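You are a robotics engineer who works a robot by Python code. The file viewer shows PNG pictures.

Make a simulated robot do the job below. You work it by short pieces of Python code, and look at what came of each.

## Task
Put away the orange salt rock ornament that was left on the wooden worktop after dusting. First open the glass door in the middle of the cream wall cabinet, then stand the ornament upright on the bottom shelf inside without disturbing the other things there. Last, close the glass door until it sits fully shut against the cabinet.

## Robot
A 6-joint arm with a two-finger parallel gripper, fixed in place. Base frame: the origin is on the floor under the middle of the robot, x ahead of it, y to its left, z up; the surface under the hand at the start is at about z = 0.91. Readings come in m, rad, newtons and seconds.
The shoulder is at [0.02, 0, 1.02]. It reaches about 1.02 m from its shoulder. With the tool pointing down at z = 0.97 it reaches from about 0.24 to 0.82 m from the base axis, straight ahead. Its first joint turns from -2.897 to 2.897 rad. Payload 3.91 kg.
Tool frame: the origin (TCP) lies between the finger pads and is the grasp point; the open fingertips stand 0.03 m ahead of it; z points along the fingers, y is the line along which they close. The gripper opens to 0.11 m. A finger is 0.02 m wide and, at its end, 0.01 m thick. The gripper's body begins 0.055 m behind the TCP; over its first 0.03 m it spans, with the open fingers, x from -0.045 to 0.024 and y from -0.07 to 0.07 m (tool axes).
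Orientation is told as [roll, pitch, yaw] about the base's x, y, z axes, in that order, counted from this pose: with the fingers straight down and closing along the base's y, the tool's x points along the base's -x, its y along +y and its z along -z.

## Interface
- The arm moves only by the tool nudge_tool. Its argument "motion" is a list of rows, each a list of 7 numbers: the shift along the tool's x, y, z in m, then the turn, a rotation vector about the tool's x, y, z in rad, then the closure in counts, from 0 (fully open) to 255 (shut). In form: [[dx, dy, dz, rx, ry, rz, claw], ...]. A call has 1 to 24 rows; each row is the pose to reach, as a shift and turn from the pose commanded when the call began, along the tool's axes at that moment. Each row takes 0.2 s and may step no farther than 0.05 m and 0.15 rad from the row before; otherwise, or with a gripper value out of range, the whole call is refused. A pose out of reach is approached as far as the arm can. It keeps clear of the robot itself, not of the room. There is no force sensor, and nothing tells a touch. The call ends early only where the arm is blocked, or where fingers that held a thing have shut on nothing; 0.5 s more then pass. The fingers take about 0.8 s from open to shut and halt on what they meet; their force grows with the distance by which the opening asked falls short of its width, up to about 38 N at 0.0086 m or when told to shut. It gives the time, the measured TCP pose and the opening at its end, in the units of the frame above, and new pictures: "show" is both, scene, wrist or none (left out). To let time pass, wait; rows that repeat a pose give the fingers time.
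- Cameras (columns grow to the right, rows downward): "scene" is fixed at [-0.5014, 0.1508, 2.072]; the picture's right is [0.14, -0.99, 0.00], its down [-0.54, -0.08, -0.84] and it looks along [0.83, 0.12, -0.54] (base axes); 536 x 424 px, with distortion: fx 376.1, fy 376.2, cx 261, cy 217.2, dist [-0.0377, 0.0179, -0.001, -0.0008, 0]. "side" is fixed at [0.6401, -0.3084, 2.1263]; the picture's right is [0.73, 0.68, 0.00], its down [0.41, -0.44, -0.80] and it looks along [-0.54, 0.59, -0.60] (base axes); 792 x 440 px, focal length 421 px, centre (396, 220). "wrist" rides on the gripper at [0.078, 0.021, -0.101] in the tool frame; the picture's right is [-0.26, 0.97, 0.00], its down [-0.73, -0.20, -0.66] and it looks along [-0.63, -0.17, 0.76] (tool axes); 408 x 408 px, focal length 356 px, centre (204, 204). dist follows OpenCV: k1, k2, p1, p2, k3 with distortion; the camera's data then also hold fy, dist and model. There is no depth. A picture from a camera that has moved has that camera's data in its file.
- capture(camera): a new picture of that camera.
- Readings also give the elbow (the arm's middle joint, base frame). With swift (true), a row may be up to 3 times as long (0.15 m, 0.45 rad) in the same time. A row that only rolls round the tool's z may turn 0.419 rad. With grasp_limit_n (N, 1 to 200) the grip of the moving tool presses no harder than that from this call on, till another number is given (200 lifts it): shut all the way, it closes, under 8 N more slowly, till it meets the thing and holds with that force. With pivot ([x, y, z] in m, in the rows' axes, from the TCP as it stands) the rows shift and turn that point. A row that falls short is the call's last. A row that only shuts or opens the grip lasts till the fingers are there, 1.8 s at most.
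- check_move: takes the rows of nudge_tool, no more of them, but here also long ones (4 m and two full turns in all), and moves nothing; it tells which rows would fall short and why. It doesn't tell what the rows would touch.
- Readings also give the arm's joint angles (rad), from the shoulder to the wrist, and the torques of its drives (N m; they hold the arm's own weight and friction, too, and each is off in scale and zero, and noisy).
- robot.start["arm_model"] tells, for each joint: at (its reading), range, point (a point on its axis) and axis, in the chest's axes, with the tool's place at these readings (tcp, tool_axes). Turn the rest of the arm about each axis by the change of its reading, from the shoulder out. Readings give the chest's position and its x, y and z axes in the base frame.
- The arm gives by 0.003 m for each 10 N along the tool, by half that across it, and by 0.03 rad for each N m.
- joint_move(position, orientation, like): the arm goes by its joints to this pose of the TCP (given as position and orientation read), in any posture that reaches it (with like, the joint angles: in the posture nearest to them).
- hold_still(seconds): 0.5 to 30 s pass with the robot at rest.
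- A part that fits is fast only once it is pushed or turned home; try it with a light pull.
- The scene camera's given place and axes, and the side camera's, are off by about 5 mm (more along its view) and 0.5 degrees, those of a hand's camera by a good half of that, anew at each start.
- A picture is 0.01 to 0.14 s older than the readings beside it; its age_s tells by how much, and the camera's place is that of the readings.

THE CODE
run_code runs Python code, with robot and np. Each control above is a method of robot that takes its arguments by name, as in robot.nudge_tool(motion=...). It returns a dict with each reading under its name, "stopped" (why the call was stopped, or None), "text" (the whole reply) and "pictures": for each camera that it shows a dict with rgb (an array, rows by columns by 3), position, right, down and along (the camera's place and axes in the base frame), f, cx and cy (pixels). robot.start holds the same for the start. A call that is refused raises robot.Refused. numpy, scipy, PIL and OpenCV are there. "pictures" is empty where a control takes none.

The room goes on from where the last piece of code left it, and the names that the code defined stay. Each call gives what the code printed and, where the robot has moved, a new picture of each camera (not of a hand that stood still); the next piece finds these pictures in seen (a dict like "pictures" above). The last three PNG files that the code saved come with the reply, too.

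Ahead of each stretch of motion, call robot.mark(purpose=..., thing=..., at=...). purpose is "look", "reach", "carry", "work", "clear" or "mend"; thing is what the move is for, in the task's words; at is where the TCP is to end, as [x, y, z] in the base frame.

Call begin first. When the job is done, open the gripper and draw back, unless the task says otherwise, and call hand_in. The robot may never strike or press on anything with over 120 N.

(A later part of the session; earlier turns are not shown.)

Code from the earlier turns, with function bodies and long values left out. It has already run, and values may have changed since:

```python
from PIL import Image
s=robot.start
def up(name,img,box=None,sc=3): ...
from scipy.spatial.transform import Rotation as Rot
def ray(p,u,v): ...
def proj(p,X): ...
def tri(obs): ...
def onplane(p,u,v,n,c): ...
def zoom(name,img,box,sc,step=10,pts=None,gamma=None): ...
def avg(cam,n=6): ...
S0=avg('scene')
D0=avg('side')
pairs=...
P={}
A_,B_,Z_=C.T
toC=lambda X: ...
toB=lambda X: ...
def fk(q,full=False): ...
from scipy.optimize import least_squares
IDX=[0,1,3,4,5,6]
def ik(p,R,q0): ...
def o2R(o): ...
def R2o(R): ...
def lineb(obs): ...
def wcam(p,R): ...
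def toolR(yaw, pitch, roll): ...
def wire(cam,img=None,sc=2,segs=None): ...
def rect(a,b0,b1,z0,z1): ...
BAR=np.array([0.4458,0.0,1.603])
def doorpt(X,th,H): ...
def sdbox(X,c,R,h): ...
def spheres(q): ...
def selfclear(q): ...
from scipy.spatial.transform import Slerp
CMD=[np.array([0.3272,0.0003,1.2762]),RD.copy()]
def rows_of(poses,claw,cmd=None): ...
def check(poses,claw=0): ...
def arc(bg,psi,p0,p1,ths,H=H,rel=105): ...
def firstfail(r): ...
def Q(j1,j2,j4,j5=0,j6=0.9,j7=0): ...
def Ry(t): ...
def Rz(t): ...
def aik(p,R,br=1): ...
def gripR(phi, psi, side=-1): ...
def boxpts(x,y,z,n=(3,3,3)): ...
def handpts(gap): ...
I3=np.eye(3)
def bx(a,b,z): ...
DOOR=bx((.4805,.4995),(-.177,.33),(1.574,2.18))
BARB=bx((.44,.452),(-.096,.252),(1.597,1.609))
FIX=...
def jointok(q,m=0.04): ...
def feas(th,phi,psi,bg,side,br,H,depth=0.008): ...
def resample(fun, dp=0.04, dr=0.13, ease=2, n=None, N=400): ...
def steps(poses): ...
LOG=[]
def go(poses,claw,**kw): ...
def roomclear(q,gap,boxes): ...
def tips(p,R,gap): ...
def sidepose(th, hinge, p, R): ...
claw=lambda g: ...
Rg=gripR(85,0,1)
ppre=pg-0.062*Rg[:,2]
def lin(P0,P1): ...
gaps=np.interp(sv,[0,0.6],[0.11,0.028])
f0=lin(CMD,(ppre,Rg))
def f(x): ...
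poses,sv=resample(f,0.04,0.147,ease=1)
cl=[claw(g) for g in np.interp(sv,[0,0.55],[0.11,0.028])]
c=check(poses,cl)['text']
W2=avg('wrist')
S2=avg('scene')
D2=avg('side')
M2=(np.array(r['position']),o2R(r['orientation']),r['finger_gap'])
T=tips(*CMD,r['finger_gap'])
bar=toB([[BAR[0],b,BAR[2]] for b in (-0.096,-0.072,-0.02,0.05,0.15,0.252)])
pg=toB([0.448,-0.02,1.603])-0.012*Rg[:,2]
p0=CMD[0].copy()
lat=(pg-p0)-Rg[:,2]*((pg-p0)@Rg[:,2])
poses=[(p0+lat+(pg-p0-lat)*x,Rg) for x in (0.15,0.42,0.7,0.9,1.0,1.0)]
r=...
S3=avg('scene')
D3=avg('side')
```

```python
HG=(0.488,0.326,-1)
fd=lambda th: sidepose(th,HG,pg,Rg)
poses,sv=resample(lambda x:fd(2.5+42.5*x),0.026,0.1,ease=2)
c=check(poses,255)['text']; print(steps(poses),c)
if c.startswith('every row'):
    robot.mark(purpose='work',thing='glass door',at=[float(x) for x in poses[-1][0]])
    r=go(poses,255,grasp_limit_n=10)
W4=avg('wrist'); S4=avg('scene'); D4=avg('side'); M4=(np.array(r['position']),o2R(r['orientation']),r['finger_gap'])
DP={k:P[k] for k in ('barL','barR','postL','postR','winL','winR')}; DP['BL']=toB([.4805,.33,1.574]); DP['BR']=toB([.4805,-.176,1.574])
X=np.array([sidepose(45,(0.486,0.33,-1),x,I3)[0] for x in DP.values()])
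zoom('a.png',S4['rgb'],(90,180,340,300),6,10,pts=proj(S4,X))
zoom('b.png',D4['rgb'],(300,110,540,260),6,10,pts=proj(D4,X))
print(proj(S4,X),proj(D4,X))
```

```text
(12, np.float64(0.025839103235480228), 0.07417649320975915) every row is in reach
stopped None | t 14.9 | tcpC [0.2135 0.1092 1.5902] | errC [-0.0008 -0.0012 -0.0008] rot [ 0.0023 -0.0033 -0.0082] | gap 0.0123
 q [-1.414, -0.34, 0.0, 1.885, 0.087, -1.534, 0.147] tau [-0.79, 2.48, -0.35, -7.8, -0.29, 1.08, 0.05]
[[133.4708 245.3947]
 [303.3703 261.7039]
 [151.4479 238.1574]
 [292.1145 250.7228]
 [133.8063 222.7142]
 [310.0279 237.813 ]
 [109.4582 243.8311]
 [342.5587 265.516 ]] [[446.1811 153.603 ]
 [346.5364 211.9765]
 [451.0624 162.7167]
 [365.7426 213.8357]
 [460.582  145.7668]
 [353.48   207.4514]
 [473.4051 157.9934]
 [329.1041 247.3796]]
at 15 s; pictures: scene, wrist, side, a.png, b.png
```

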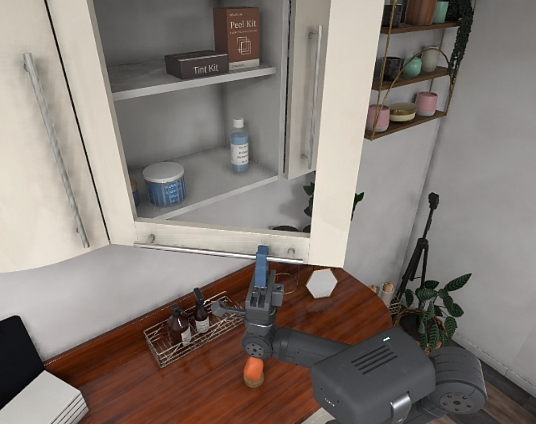

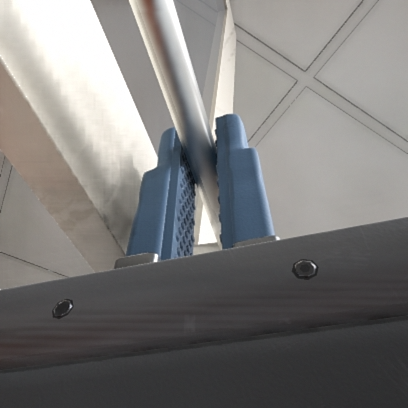

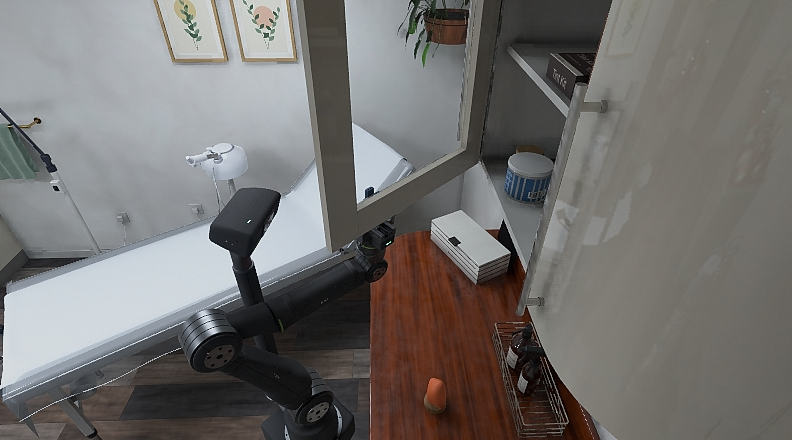

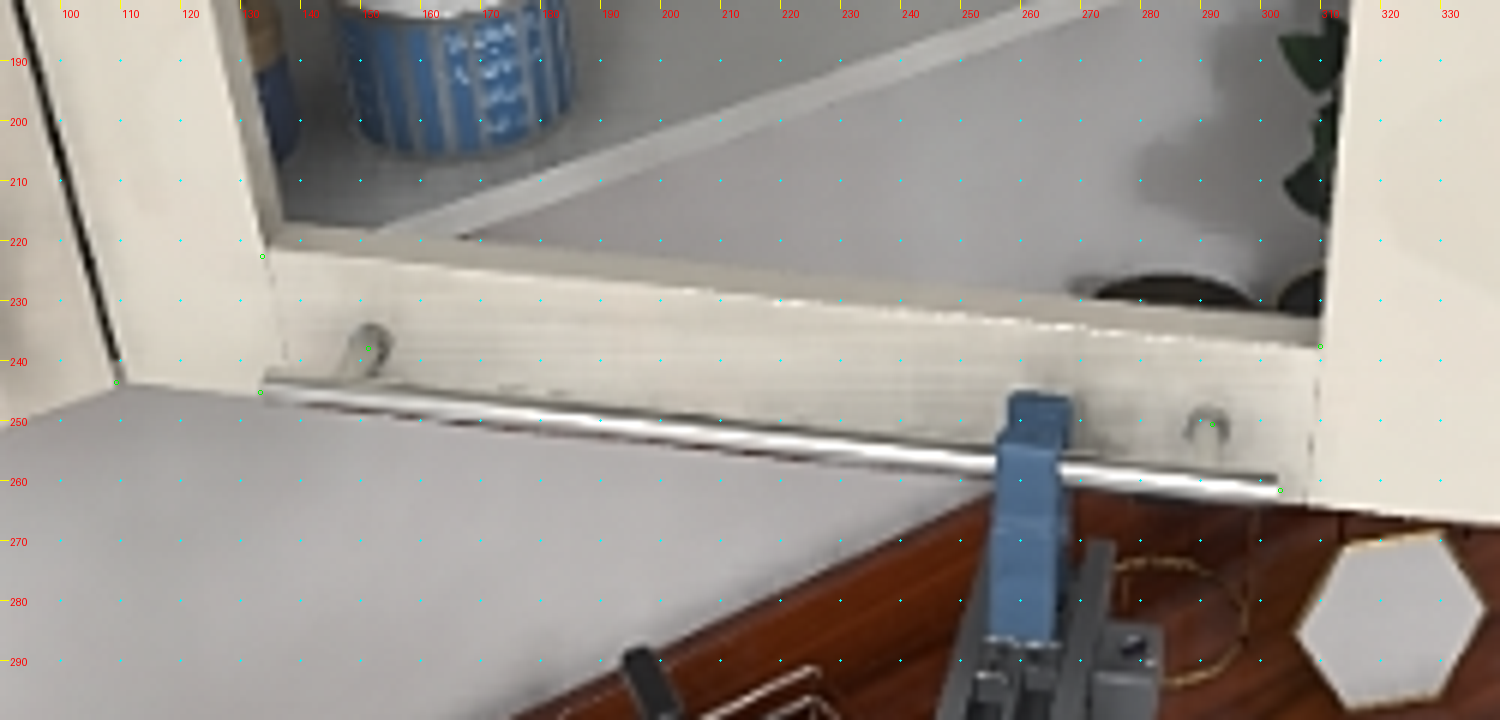

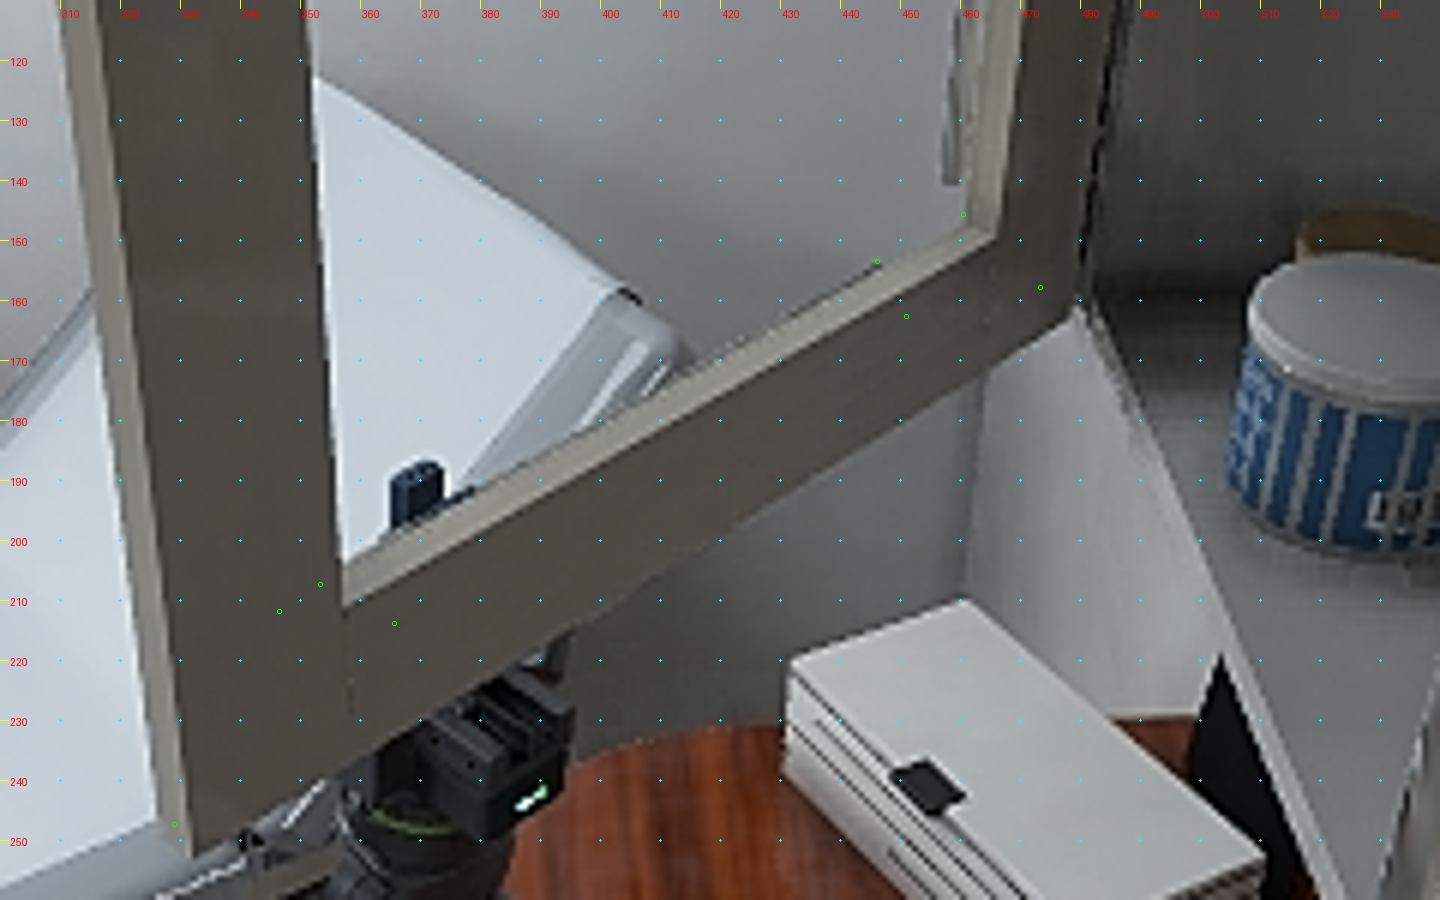

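```python
o0={k:pairs[k][0] for k in ('barL','barR','postL','postR','winL','winR')}
o4={'barL':(134,244.7),'barR':(302.8,261.2),'postL':(151.5,237.3),'postR':(291.3,250.8),'winL':(134.4,221.8),'winR':(309.9,237.8)}
zz={'barL':1.603,'barR':1.603,'postL':1.603,'postR':1.603,'winL':1.637,'winR':1.637}
def res(x):
    return np.concatenate([proj(S4,sidepose(x[2],(x[0],x[1],-1),onplane(S0,*o0[k],Z_,zz[k]+x[3]),I3)[0])-o4[k] for k in o0]+[[x[3]/0.004*0.4]])
rr=least_squares(res,[0.486,0.33,45,0]); print(rr.x,rr.fun.round(1))
hg=(rr.x[0],rr.x[1],-1)
print('corner from side',toC(onplane(D4,326.3,248.5,Z_,1.574)),toC(onplane(D4,332,252.8,Z_,1.574)),'model',toC(sidepose(rr.x[2],hg,DP['BR'],I3)[0]), tri([(S4,343,267),(D4,326.3,248.5)]))
X=np.array([sidepose(th,hg,toB([.4805,-.178,1.574]),I3)[0] for th in range(45,100,3)])
zoom('a.png',S4['rgb'],(260,250,460,424),6,10,pts=proj(S4,X),gamma=0.7)
zoom('b.png',D4['rgb'],(190,140,350,280),8,10,pts=proj(D4,X),gamma=0.6)
zoom('c.png',S4['rgb'],(120,70,310,230),7,10)
```

```text
[ 0.4883  0.3294 45.3116 -0.0011] [ 0.9 -0.1  0.2  0.7 -0.7  0.  -0.2 -0.  -0.2 -0.  -0.  -0.5 -0.1]
corner from side [ 0.119  -0.0271  1.574 ] [ 0.1315 -0.0406  1.574 ] model [ 0.1235 -0.0205  1.574 ] (array([0.1015, 0.0684, 1.572 ]), [array([0.8, 0.5]), array([ 0.8, -0.5])])
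at 15 s; pictures: a.png, b.png, c.png
```

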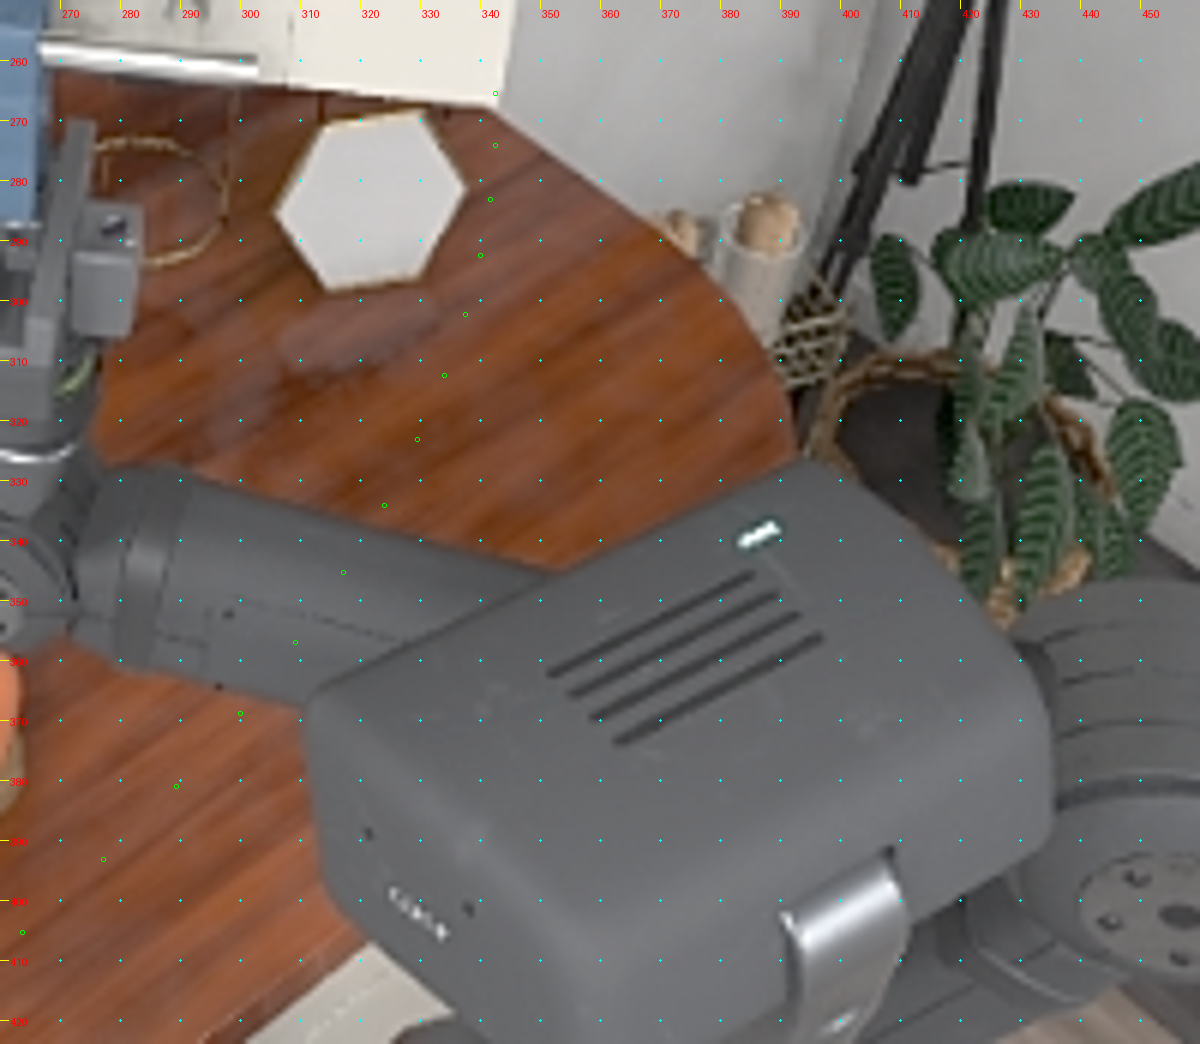

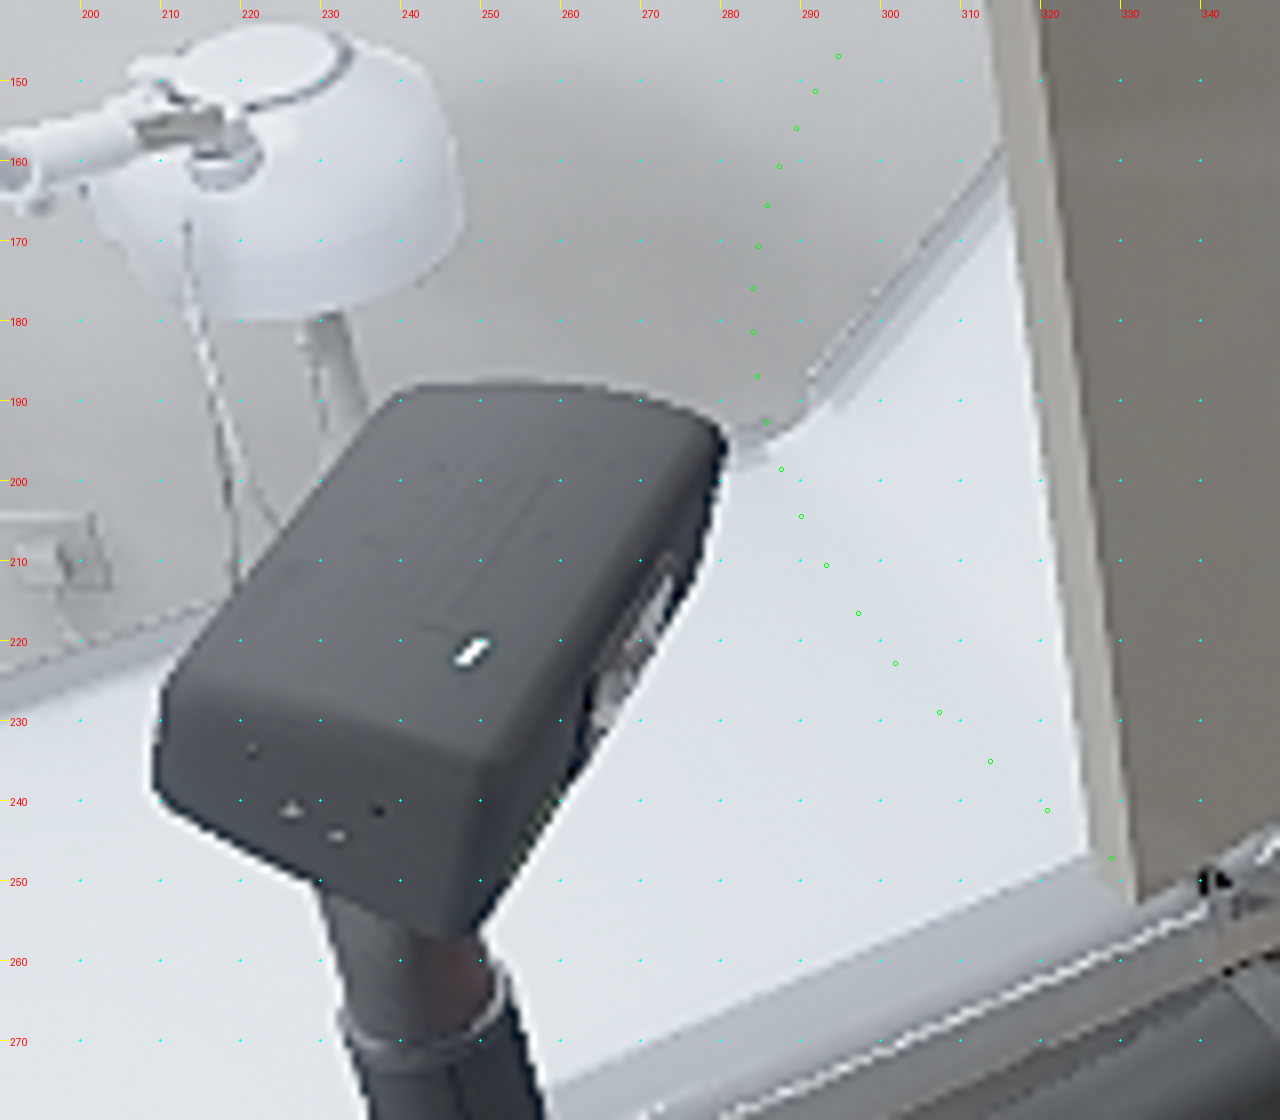

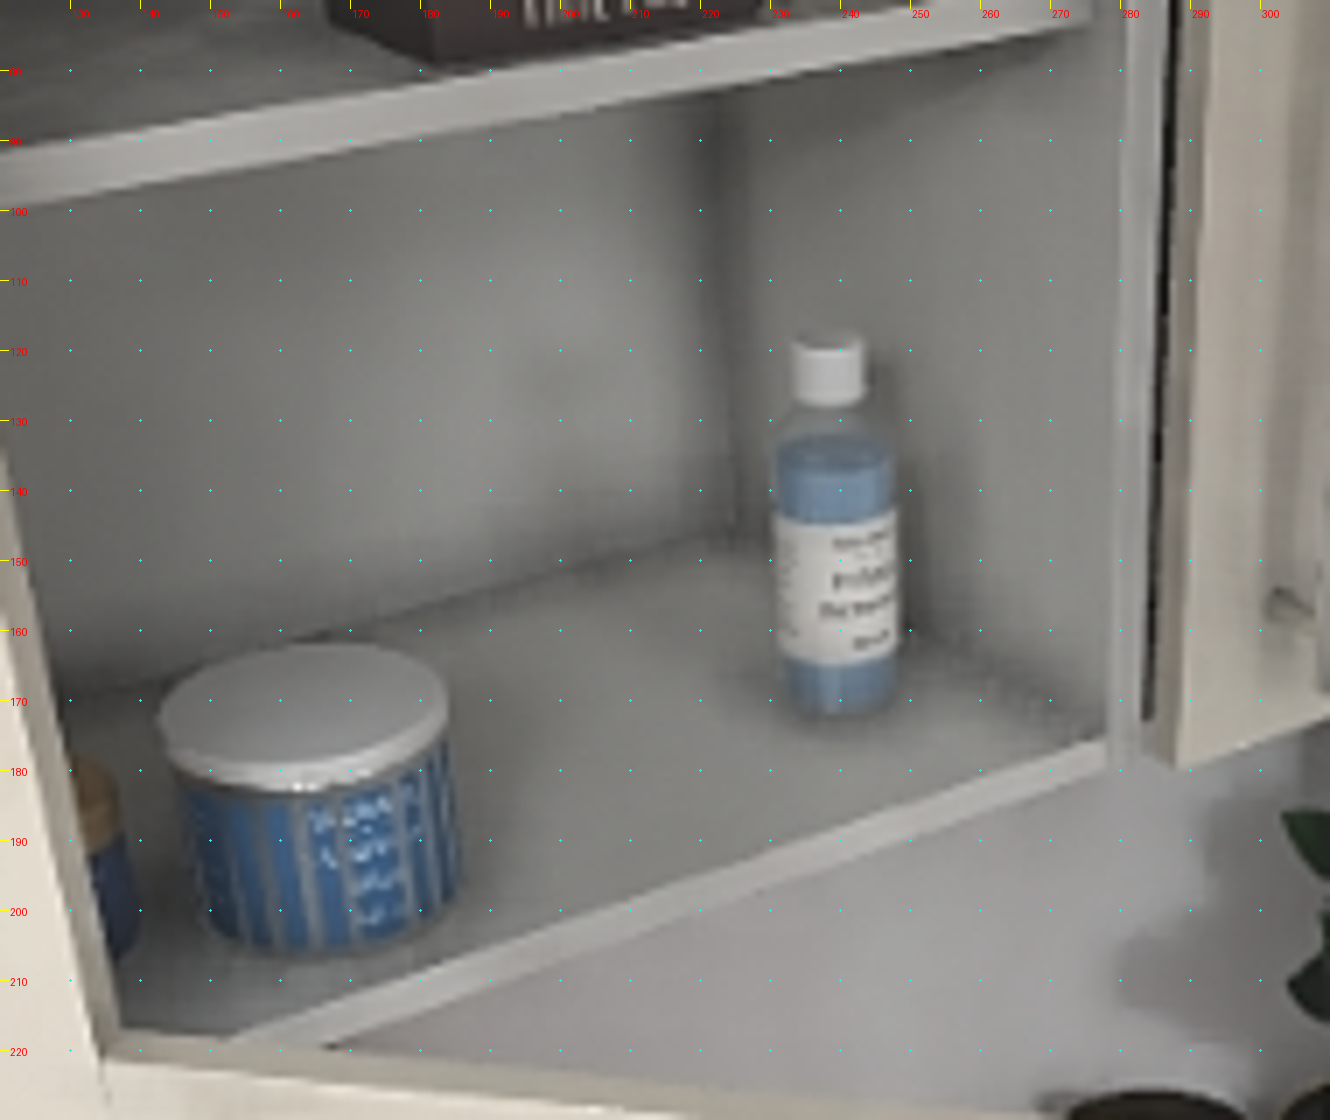

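```python
poses,sv=resample(lambda x:fd(45+25*x),0.026,0.1,ease=(2,3))
c=check(poses,255)['text']; print(steps(poses),c)
if c.startswith('every row'):
    robot.mark(purpose='work',thing='glass door',at=[float(x) for x in poses[-1][0]])
    r=go(poses,255)
W5=avg('wrist'); S5=avg('scene',10); D5=avg('side',10); M5=(np.array(r['position']),o2R(r['orientation']),r['finger_gap'])
zoom('a.png',S5['rgb'],(225,340,285,400),14,5,gamma=1.1)
zoom('b.png',D5['rgb'],(405,365,465,425),14,5,gamma=0.7)
zoom('c.png',D5['rgb'],(190,110,560,300),4,10,gamma=0.7)
ORN=np.array([0.381,0.012,0.91])
for yaw in range(-100,101,10):
    R=toolR(yaw,-14,180); p=toB(ORN+[0,0,0.065]); q=aik(p,R,-1); q2=aik(p-0.08*R[:,2]+0.02*Z_,R,-1)
    print(yaw,np.round(q[IDX],2),jointok(q),None if q2 is None else np.round(q2[IDX],2))
for yaw in range(-25,26,5):
    R=toolR(yaw,-14,180); p=toB([0.585,0.018,1.67]); q=aik(p,R,-1); print(yaw,np.round(q[IDX],2),jointok(q))
```

```text
(9, np.float64(0.023384774339835056), 0.06712804815362831) every row is in reach
stopped None | t 17.2 | tcpC [0.147  0.2469 1.5921] | errC [-0.0018  0.0006  0.0011] rot [ 0.0019 -0.0014 -0.0069] | gap 0.0127
 q [-1.923, -0.152, 0.0, 1.758, 0.063, -1.67, -0.792] tau [-0.11, -3.9, -0.31, -8.76, 0.23, 0.54, 0.07]
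-100 [-1.29  0.69  1.81  2.27 -1.74  2.65] True [-1.41  0.69  1.65  2.34 -1.91  2.58]
-90 [-1.34  0.65  1.89  2.16 -1.66  2.64] True [-1.48  0.63  1.76  2.26 -1.82  2.57]
-80 [-1.37  0.61  1.98  2.05 -1.57  2.64] True [-1.54  0.57  1.87  2.18 -1.73  2.56]
-70 [-1.4   0.57  2.07  1.92 -1.48  2.66] True [-1.6   0.51  1.99  2.08 -1.64  2.57]
-60 [-1.42  0.53  2.16  1.78 -1.4   2.69] True [-1.65  0.44  2.11  1.98 -1.55  2.59]
-50 [-1.43  0.49  2.25  1.62 -1.32  2.73] True [-1.68  0.37  2.23  1.87 -1.46  2.61]
-40 [-1.41  0.45  2.34  1.42 -1.26  2.79] True [-1.71  0.29  2.35  1.73 -1.38  2.64]
-30 [-1.36  0.42  2.43  1.18 -1.2   2.86] True [-1.7   0.21  2.47  1.56 -1.29  2.67]
-20 [-1.27  0.39  2.5   0.9  -1.16  2.94] True [-1.63  0.13  2.59  1.33 -1.19  2.71]
-10 [-1.13  0.37  2.55  0.55 -1.14  3.03] False [-1.45  0.03  2.69  0.97 -1.06  2.78]
0 [-0.94  0.37  2.58  0.17 -1.14  3.11] False [-1.07 -0.05  2.75  0.35 -0.9   2.99]
10 [-0.74  0.37  2.58 -0.24 -1.14 -3.09] False [-0.56 -0.04  2.74 -0.49 -0.93 -2.93]
20 [-0.56  0.38  2.54 -0.62 -1.14 -3.01] False [-0.22  0.05  2.67 -1.05 -1.09 -2.76]
30 [-0.43  0.4   2.49 -0.95 -1.17 -2.92] True [-0.06  0.14  2.57 -1.38 -1.21 -2.71]
40 [-0.34  0.42  2.41 -1.23 -1.21 -2.84] True [-0.01  0.23  2.45 -1.59 -1.31 -2.67]
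50 [-0.3   0.46  2.33 -1.46 -1.27 -2.78] True [-0.01  0.31  2.33 -1.76 -1.39 -2.63]
60 [-0.29  0.5   2.24 -1.65 -1.34 -2.72] True [-0.03  0.38  2.21 -1.89 -1.48 -2.61]
70 [-0.29  0.54  2.15 -1.81 -1.42 -2.68] True [-0.08  0.45  2.09 -2.   -1.57 -2.58]
80 [-0.31  0.58  2.05 -1.95 -1.5  -2.65] True [-0.13  0.52  1.97 -2.1  -1.65 -2.57]
90 [-0.35  0.62  1.96 -2.07 -1.58 -2.64] True [-0.19  0.58  1.85 -2.19 -1.74 -2.56]
100 [-0.39  0.66  1.88 -2.18 -1.67 -2.64] True [-0.25  0.64  1.74 -2.27 -1.84 -2.57]
-25 [-1.07  0.43  0.2   2.42 -1.33  0.41] True
-20 [-1.04  0.38  0.27  2.53 -1.27  0.37] True
-15 [-1.    0.35  0.32  2.64 -1.22  0.31] True
-10 [-0.96  0.33  0.36  2.77 -1.18  0.24] True
-5 [-0.92  0.31  0.38  2.91 -1.14  0.15] False
0 [-0.87  0.3   0.39  3.05 -1.13  0.06] False
5 [-0.83  0.3   0.39 -3.09 -1.13 -0.03] False
10 [-0.78  0.31  0.38 -2.95 -1.14 -0.13] False
15 [-0.73  0.32  0.36 -2.81 -1.17 -0.21] True
20 [-0.69  0.34  0.33 -2.68 -1.2  -0.29] True
25 [-0.65  0.37  0.29 -2.56 -1.25 -0.35] True
at 17 s; pictures: scene, wrist, side, a.png, b.png, c.png
```

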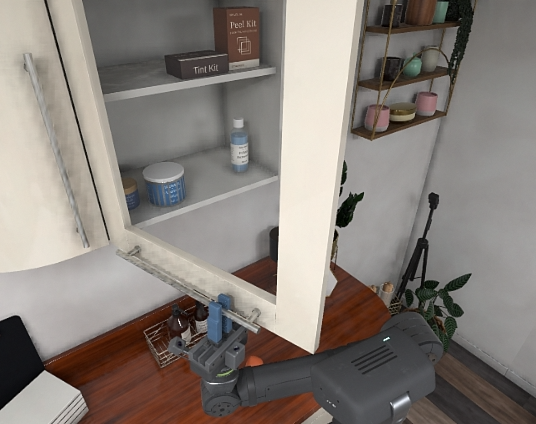

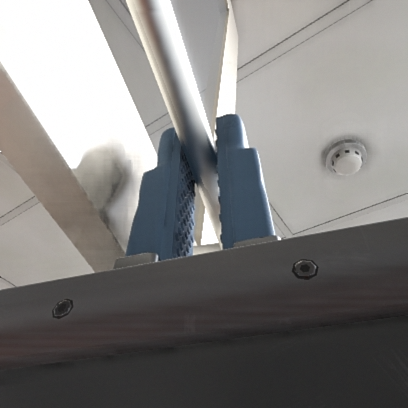

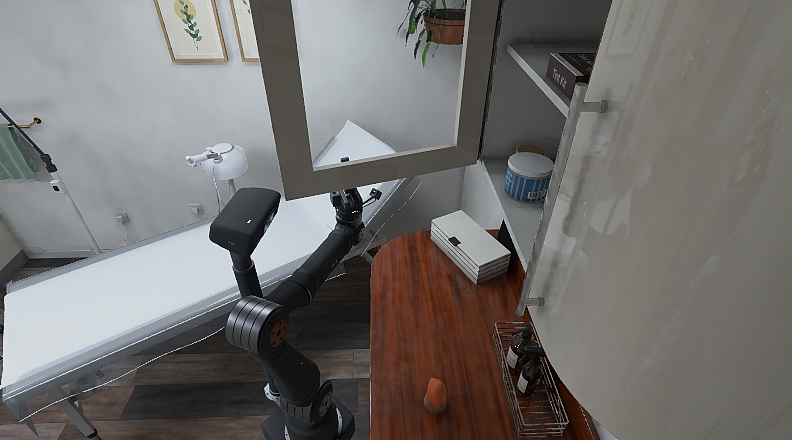

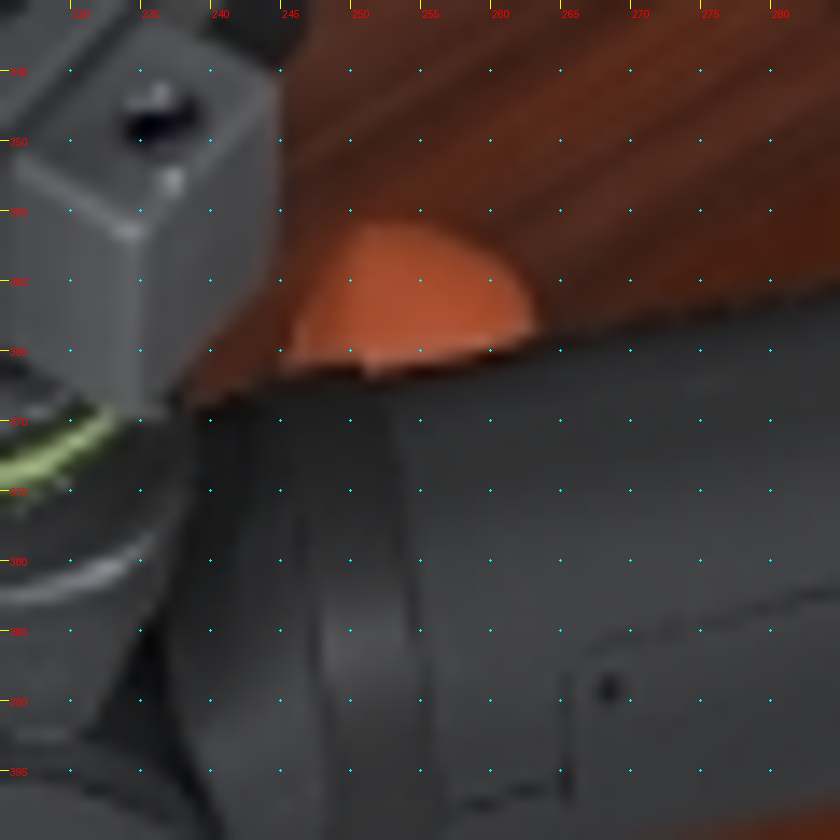

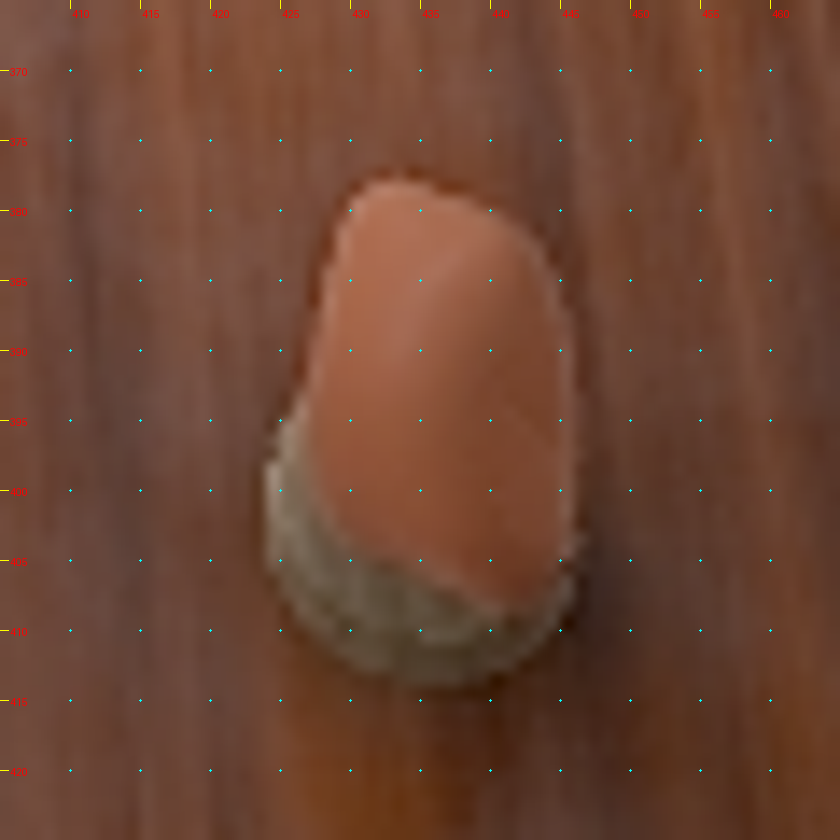

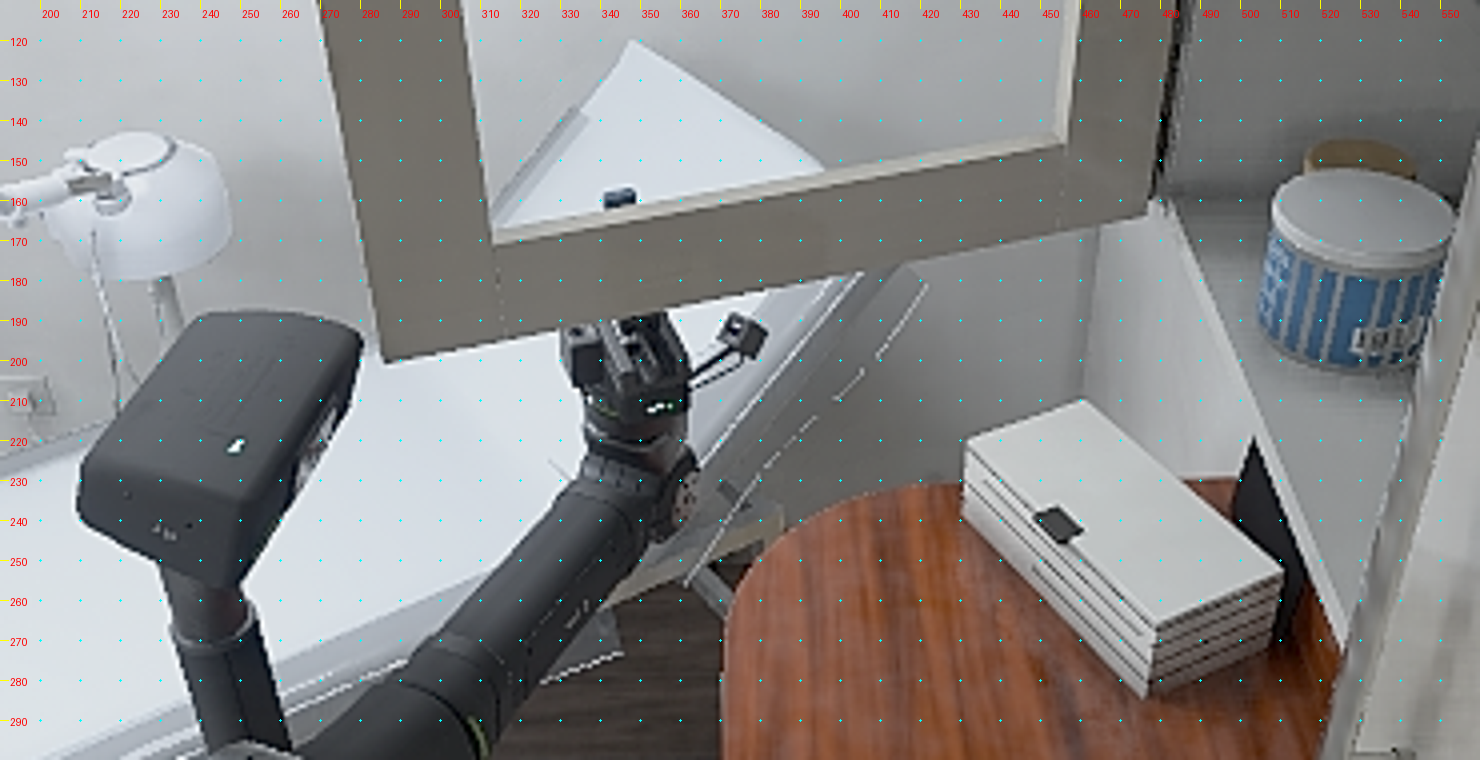

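```python
M0=(np.array(s['position']),o2R(s['orientation']),0.11); M1=(np.array(LOG[0]['position']),o2R(LOG[0]['orientation']),0.11)
def tipc(M,sg): return M[0]+M[1]@[0,sg*(M[2]/2+0.005),0.029]
for nm,M in (('0',M0),('1',M1),('2',M2),('4',M4),('5',M5)):
    print(nm,[ (proj(S0,tipc(M,sg)).round(1),proj(D0,tipc(M,sg)).round(1)) for sg in (1,-1)])
def panel(items,name,half=16,sc=10):
    ims=[]
    for cam,X in items:
        uv=np.atleast_2d(proj(cam,X)); c=uv.mean(0).round().astype(int)
        zoom('/tmp/t.png',cam['rgb'],(c[0]-half,c[1]-half,c[0]+half,c[1]+half),sc,5,pts=uv,gamma=0.8); ims.append(np.array(Image.open('/tmp/t.png')))
    Image.fromarray(np.hstack(ims)).save(name)
panel([(S4,tips(*M4)),(S5,tips(*M5)),(D4,tips(*M4)),(D5,tips(*M5)),(S0,tips(*M0)[:4])],'a.png')
for cam,L in ((S0,[(244.5,375),(246,378),(252,380),(257.5,380.8),(260,378),(262,372)]),(D0,[(427,396),(428,401.5),(430.5,404),(436,406.5),(441.5,408.5),(444.5,406.5),(446,400)])):
    print(np.array([toC(onplane(cam,u,v,Z_,0.93)) for u,v in L]))
print('shelf front top',lineb([(S4,153,219),(S4,278,175.3),(D5,483,163),(D5,526,273)]),'bottom',lineb([(S4,168,219.3),(S4,278,180.3),(D5,481,164),(D5,524,275)]))
zoom('b.png',D5['rgb'],(470,140,570,290),9,5,gamma=0.8)
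zoom('c.png',S5['rgb'],(110,100,300,240),7,10)
```

```text
0 [(array([330. , 301.6]), array([406.4, 408.9])), (array([370.7, 305.6]), array([366.6, 451. ]))]
1 [(array([224.4, 250.8]), array([443. , 227.3])), (array([266.3, 223.3]), array([438.5, 239.3]))]
2 [(array([254.8, 209.9]), array([476.6, 248.1])), (array([246.4, 205. ]), array([494.7, 248.9]))]
4 [(array([263.6, 252.9]), array([370.5, 189.6])), (array([265.3, 246.7]), array([377.6, 194.1]))]
5 [(array([218.6, 303.2]), array([345.4, 158.7])), (array([227.2, 295.8]), array([348. , 163.6]))]
[[ 0.4075  0.0422  0.93  ]
 [ 0.3951  0.0446  0.93  ]
 [ 0.3768  0.0328  0.93  ]
 [ 0.3634  0.0197  0.93  ]
 [ 0.3668  0.0067  0.93  ]
 [ 0.3812 -0.0125  0.93  ]]
[[ 0.3548  0.0254  0.93  ]
 [ 0.3561  0.0077  0.93  ]
 [ 0.3628 -0.0004  0.93  ]
 [ 0.3783 -0.0088  0.93  ]
 [ 0.3939 -0.0156  0.93  ]
 [ 0.4036 -0.0098  0.93  ]
 [ 0.4108  0.0105  0.93  ]]
shelf front top [0.4916 1.5926] bottom [0.4941 1.5755]
at 17 s; pictures: a.png, b.png, c.png
```

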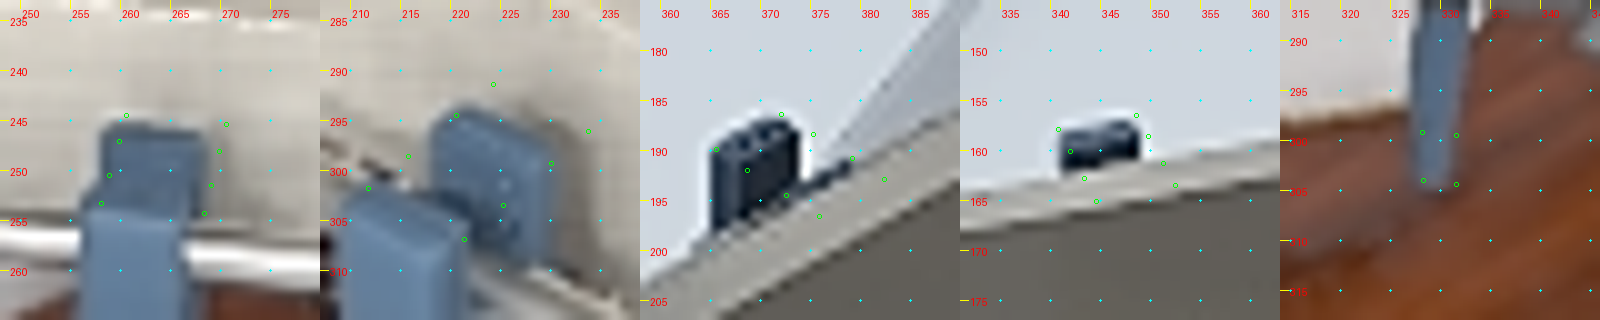

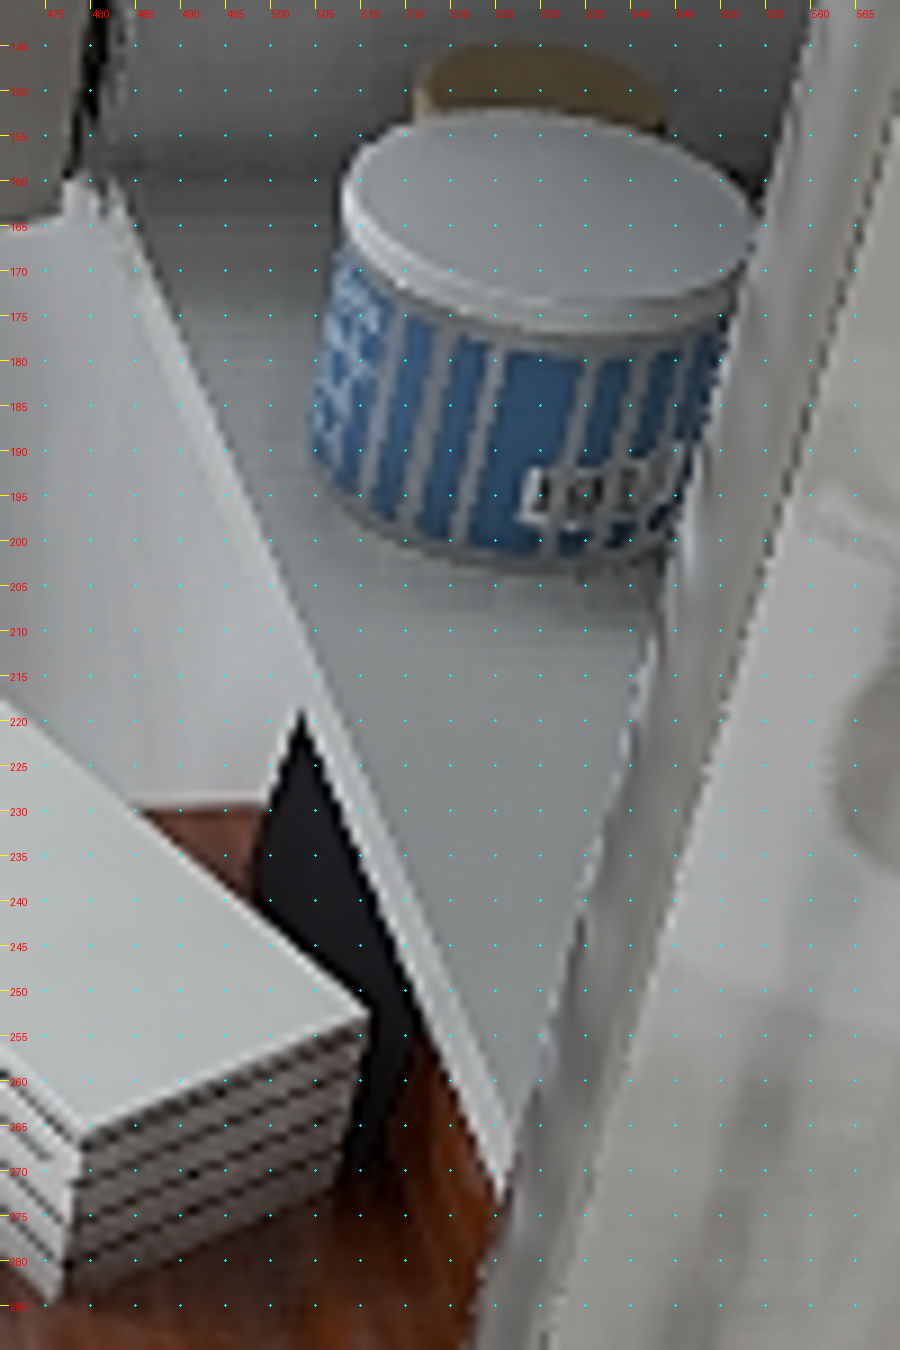

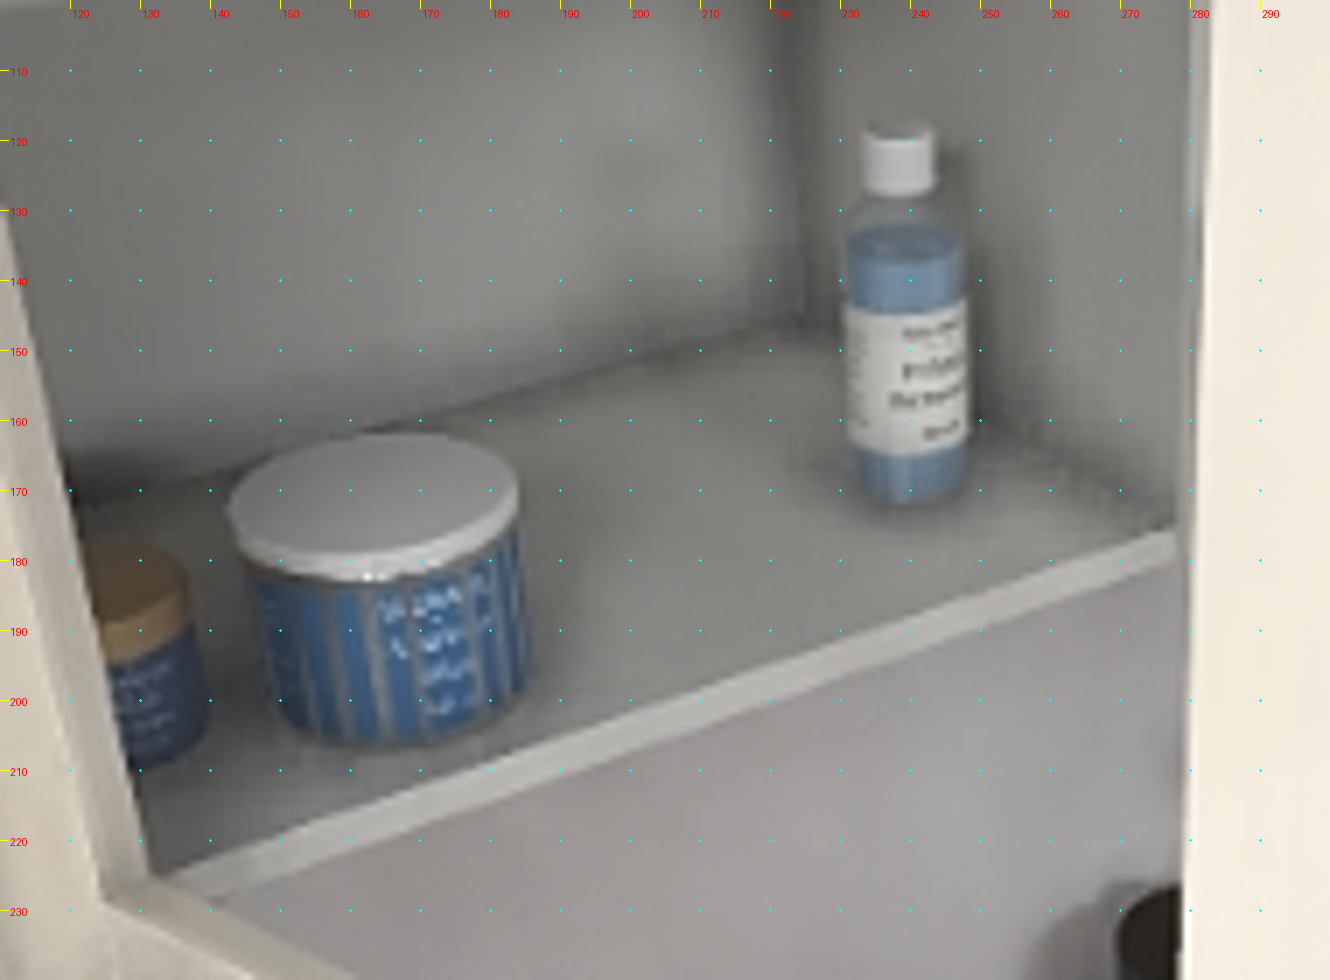

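```python
robot.mark(purpose='clear',thing='handle of the glass door',at=[float(x) for x in CMD[0]-0.075*CMD[1][:,2]])
POPEN=(CMD[0].copy(),CMD[1].copy()); p,R=POPEN
r=go([(p,R)]+[(p-d*R[:,2],R) for d in (0.012,0.035,0.06,0.075)],claw(0.028))
S6=avg('scene'); D6=avg('side'); W6=avg('wrist'); M6=(np.array(r['position']),o2R(r['orientation']),r['finger_gap'])
Image.fromarray(np.hstack([np.clip(np.abs(S6['rgb'].astype(int)-S5['rgb'])*3,0,255)[:424],np.clip(np.abs(D6['rgb'].astype(int)-D5['rgb'])*3,0,255)[:424]]).astype(np.uint8)).save('a.png')
def adj(cam,x):
    c=dict(cam); Rr=Rot.from_rotvec(x[3:6]).as_matrix(); c['position']=cam['position']+x[:3]
    for k in ('right','down','along'): c[k]=Rr@cam[k]
    return c
KS=[(tipc(M0,1),(-1.2,.5)),(tipc(M1,1),(-1.8,.3)),(tipc(M1,-1),(-1.1,0)),(tipc(M2,1),(-1.7,0)),(tipc(M4,-1),(-1.9,.3)),(tipc(M5,-1),(-2.6,.9))]
KD=[(tipc(M1,1),(-1.3,.1)),(tipc(M2,1),(-1.7,0)),(tipc(M4,1),(-.8,0)),(tipc(M5,1),(-.4,0))]
KS=[(X,proj(S0,X)+d) for X,d in KS]; KD=[(X,proj(D0,X)+d) for X,d in KD]
CP=list(pairs.values())+[((253.9,379.5),(434.8,404.2)),((386,339.3),(249,221)),((163.5,170.3),(531,162.5)),((343,267.5),(326.3,248.5))]
def res(x):
    S=adj(S0,x[:6]);D=adj(D0,x[6:]); o=[x/np.array(([.006]*3+[.008]*3)*2)]
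    o+=[(proj(S,X)-uv)/.5 for X,uv in KS]+[(proj(D,X)-uv)/.5 for X,uv in KD]
    Xs=[]
    for a,b in CP:
        X,_=tri([(S,*a),(D,*b)]); Xs.append(X); o+=[(proj(S,X)-a)/.5,(proj(D,X)-b)/.5]
    o+=[[(Xs[0][2]-Xs[1][2])/.002,(Xs[2][2]-Xs[3][2])/.002,(Xs[4][2]-Xs[5][2])/.002,(Xs[6][2]-Xs[7][2])/.002],(Xs[7]-Xs[8])[:2]/.002]
    return np.concatenate(o)
rr=least_squares(res,np.zeros(12),x_scale=0.005); XC=rr.x; print(XC,np.sqrt(np.mean(rr.fun**2)))
SA=adj(S0,XC[:6]); DA=adj(D0,XC[6:])
for (a,b),k in zip(CP,list(pairs)+['orn','led','jar','corner']): print(k,toC(tri([(SA,*a),(DA,*b)])[0]))
print('shelf front top',lineb([(SA,134,225),(SA,278,175.3),(DA,485.5,165),(DA,527,268)]),'bottom',lineb([(SA,142,228.5),(SA,278,180.3),(DA,499.5,210),(DA,525,273)]))
for k,(u,v) in {'bottle':(240,168.7),'jar':(167,196),'back':(225,146),'rightfront':(278,175.3)}.items(): print(k,toC(onplane(SA,u,v,Z_,1.591)))
```

```text
stopped None | t 18.9 | tcpC [0.1469 0.2518 1.517 ] | errC [ 0.0003 -0.0006  0.0007] rot [ 0.0016 -0.0005  0.0021] | gap 0.0281
 q [-1.937, -0.099, 0.0, 1.908, 0.065, -1.869, -0.784] tau [0.48, -5.33, -0.32, -8.55, 0.05, 0.02, -0.13]
[ 0.0036 -0.0038  0.0009 -0.0029  0.0016  0.0028  0.001  -0.0028  0.0018  0.0029 -0.0031 -0.0014] 0.36843212868991204
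barL [0.446  0.2486 1.6054]
barR [ 0.4472 -0.0989  1.6032]
postL [0.4805 0.2244 1.6015]
postR [ 0.4806 -0.0745  1.6018]
winL [0.4818 0.2578 1.6369]
winR [ 0.4821 -0.108   1.6365]
lhBot [0.4491 0.3796 1.6061]
rhBot [ 0.4497 -0.2346  1.607 ]
rhTop [ 0.4495 -0.2338  1.9734]
rhPostB [ 0.4798 -0.2361  1.6338]
rhPostT [ 0.4815 -0.2363  1.9504]
lhPostB [0.48   0.3808 1.6314]
orn [0.3848 0.012  0.9036]
led [-0.0512  0.0579  1.5824]
jar [0.5707 0.1477 1.6637]
corner [ 0.1204 -0.0264  1.5724]
shelf front top [0.5044 1.5835] bottom [0.5026 1.5683]
bottle [ 0.5931 -0.0925  1.591 ]
jar [0.5707 0.1488 1.591 ]
back [ 0.7661 -0.1487  1.591 ]
rightfront [ 0.4936 -0.1556  1.591 ]
at 19 s; pictures: scene, wrist, side, a.png
```

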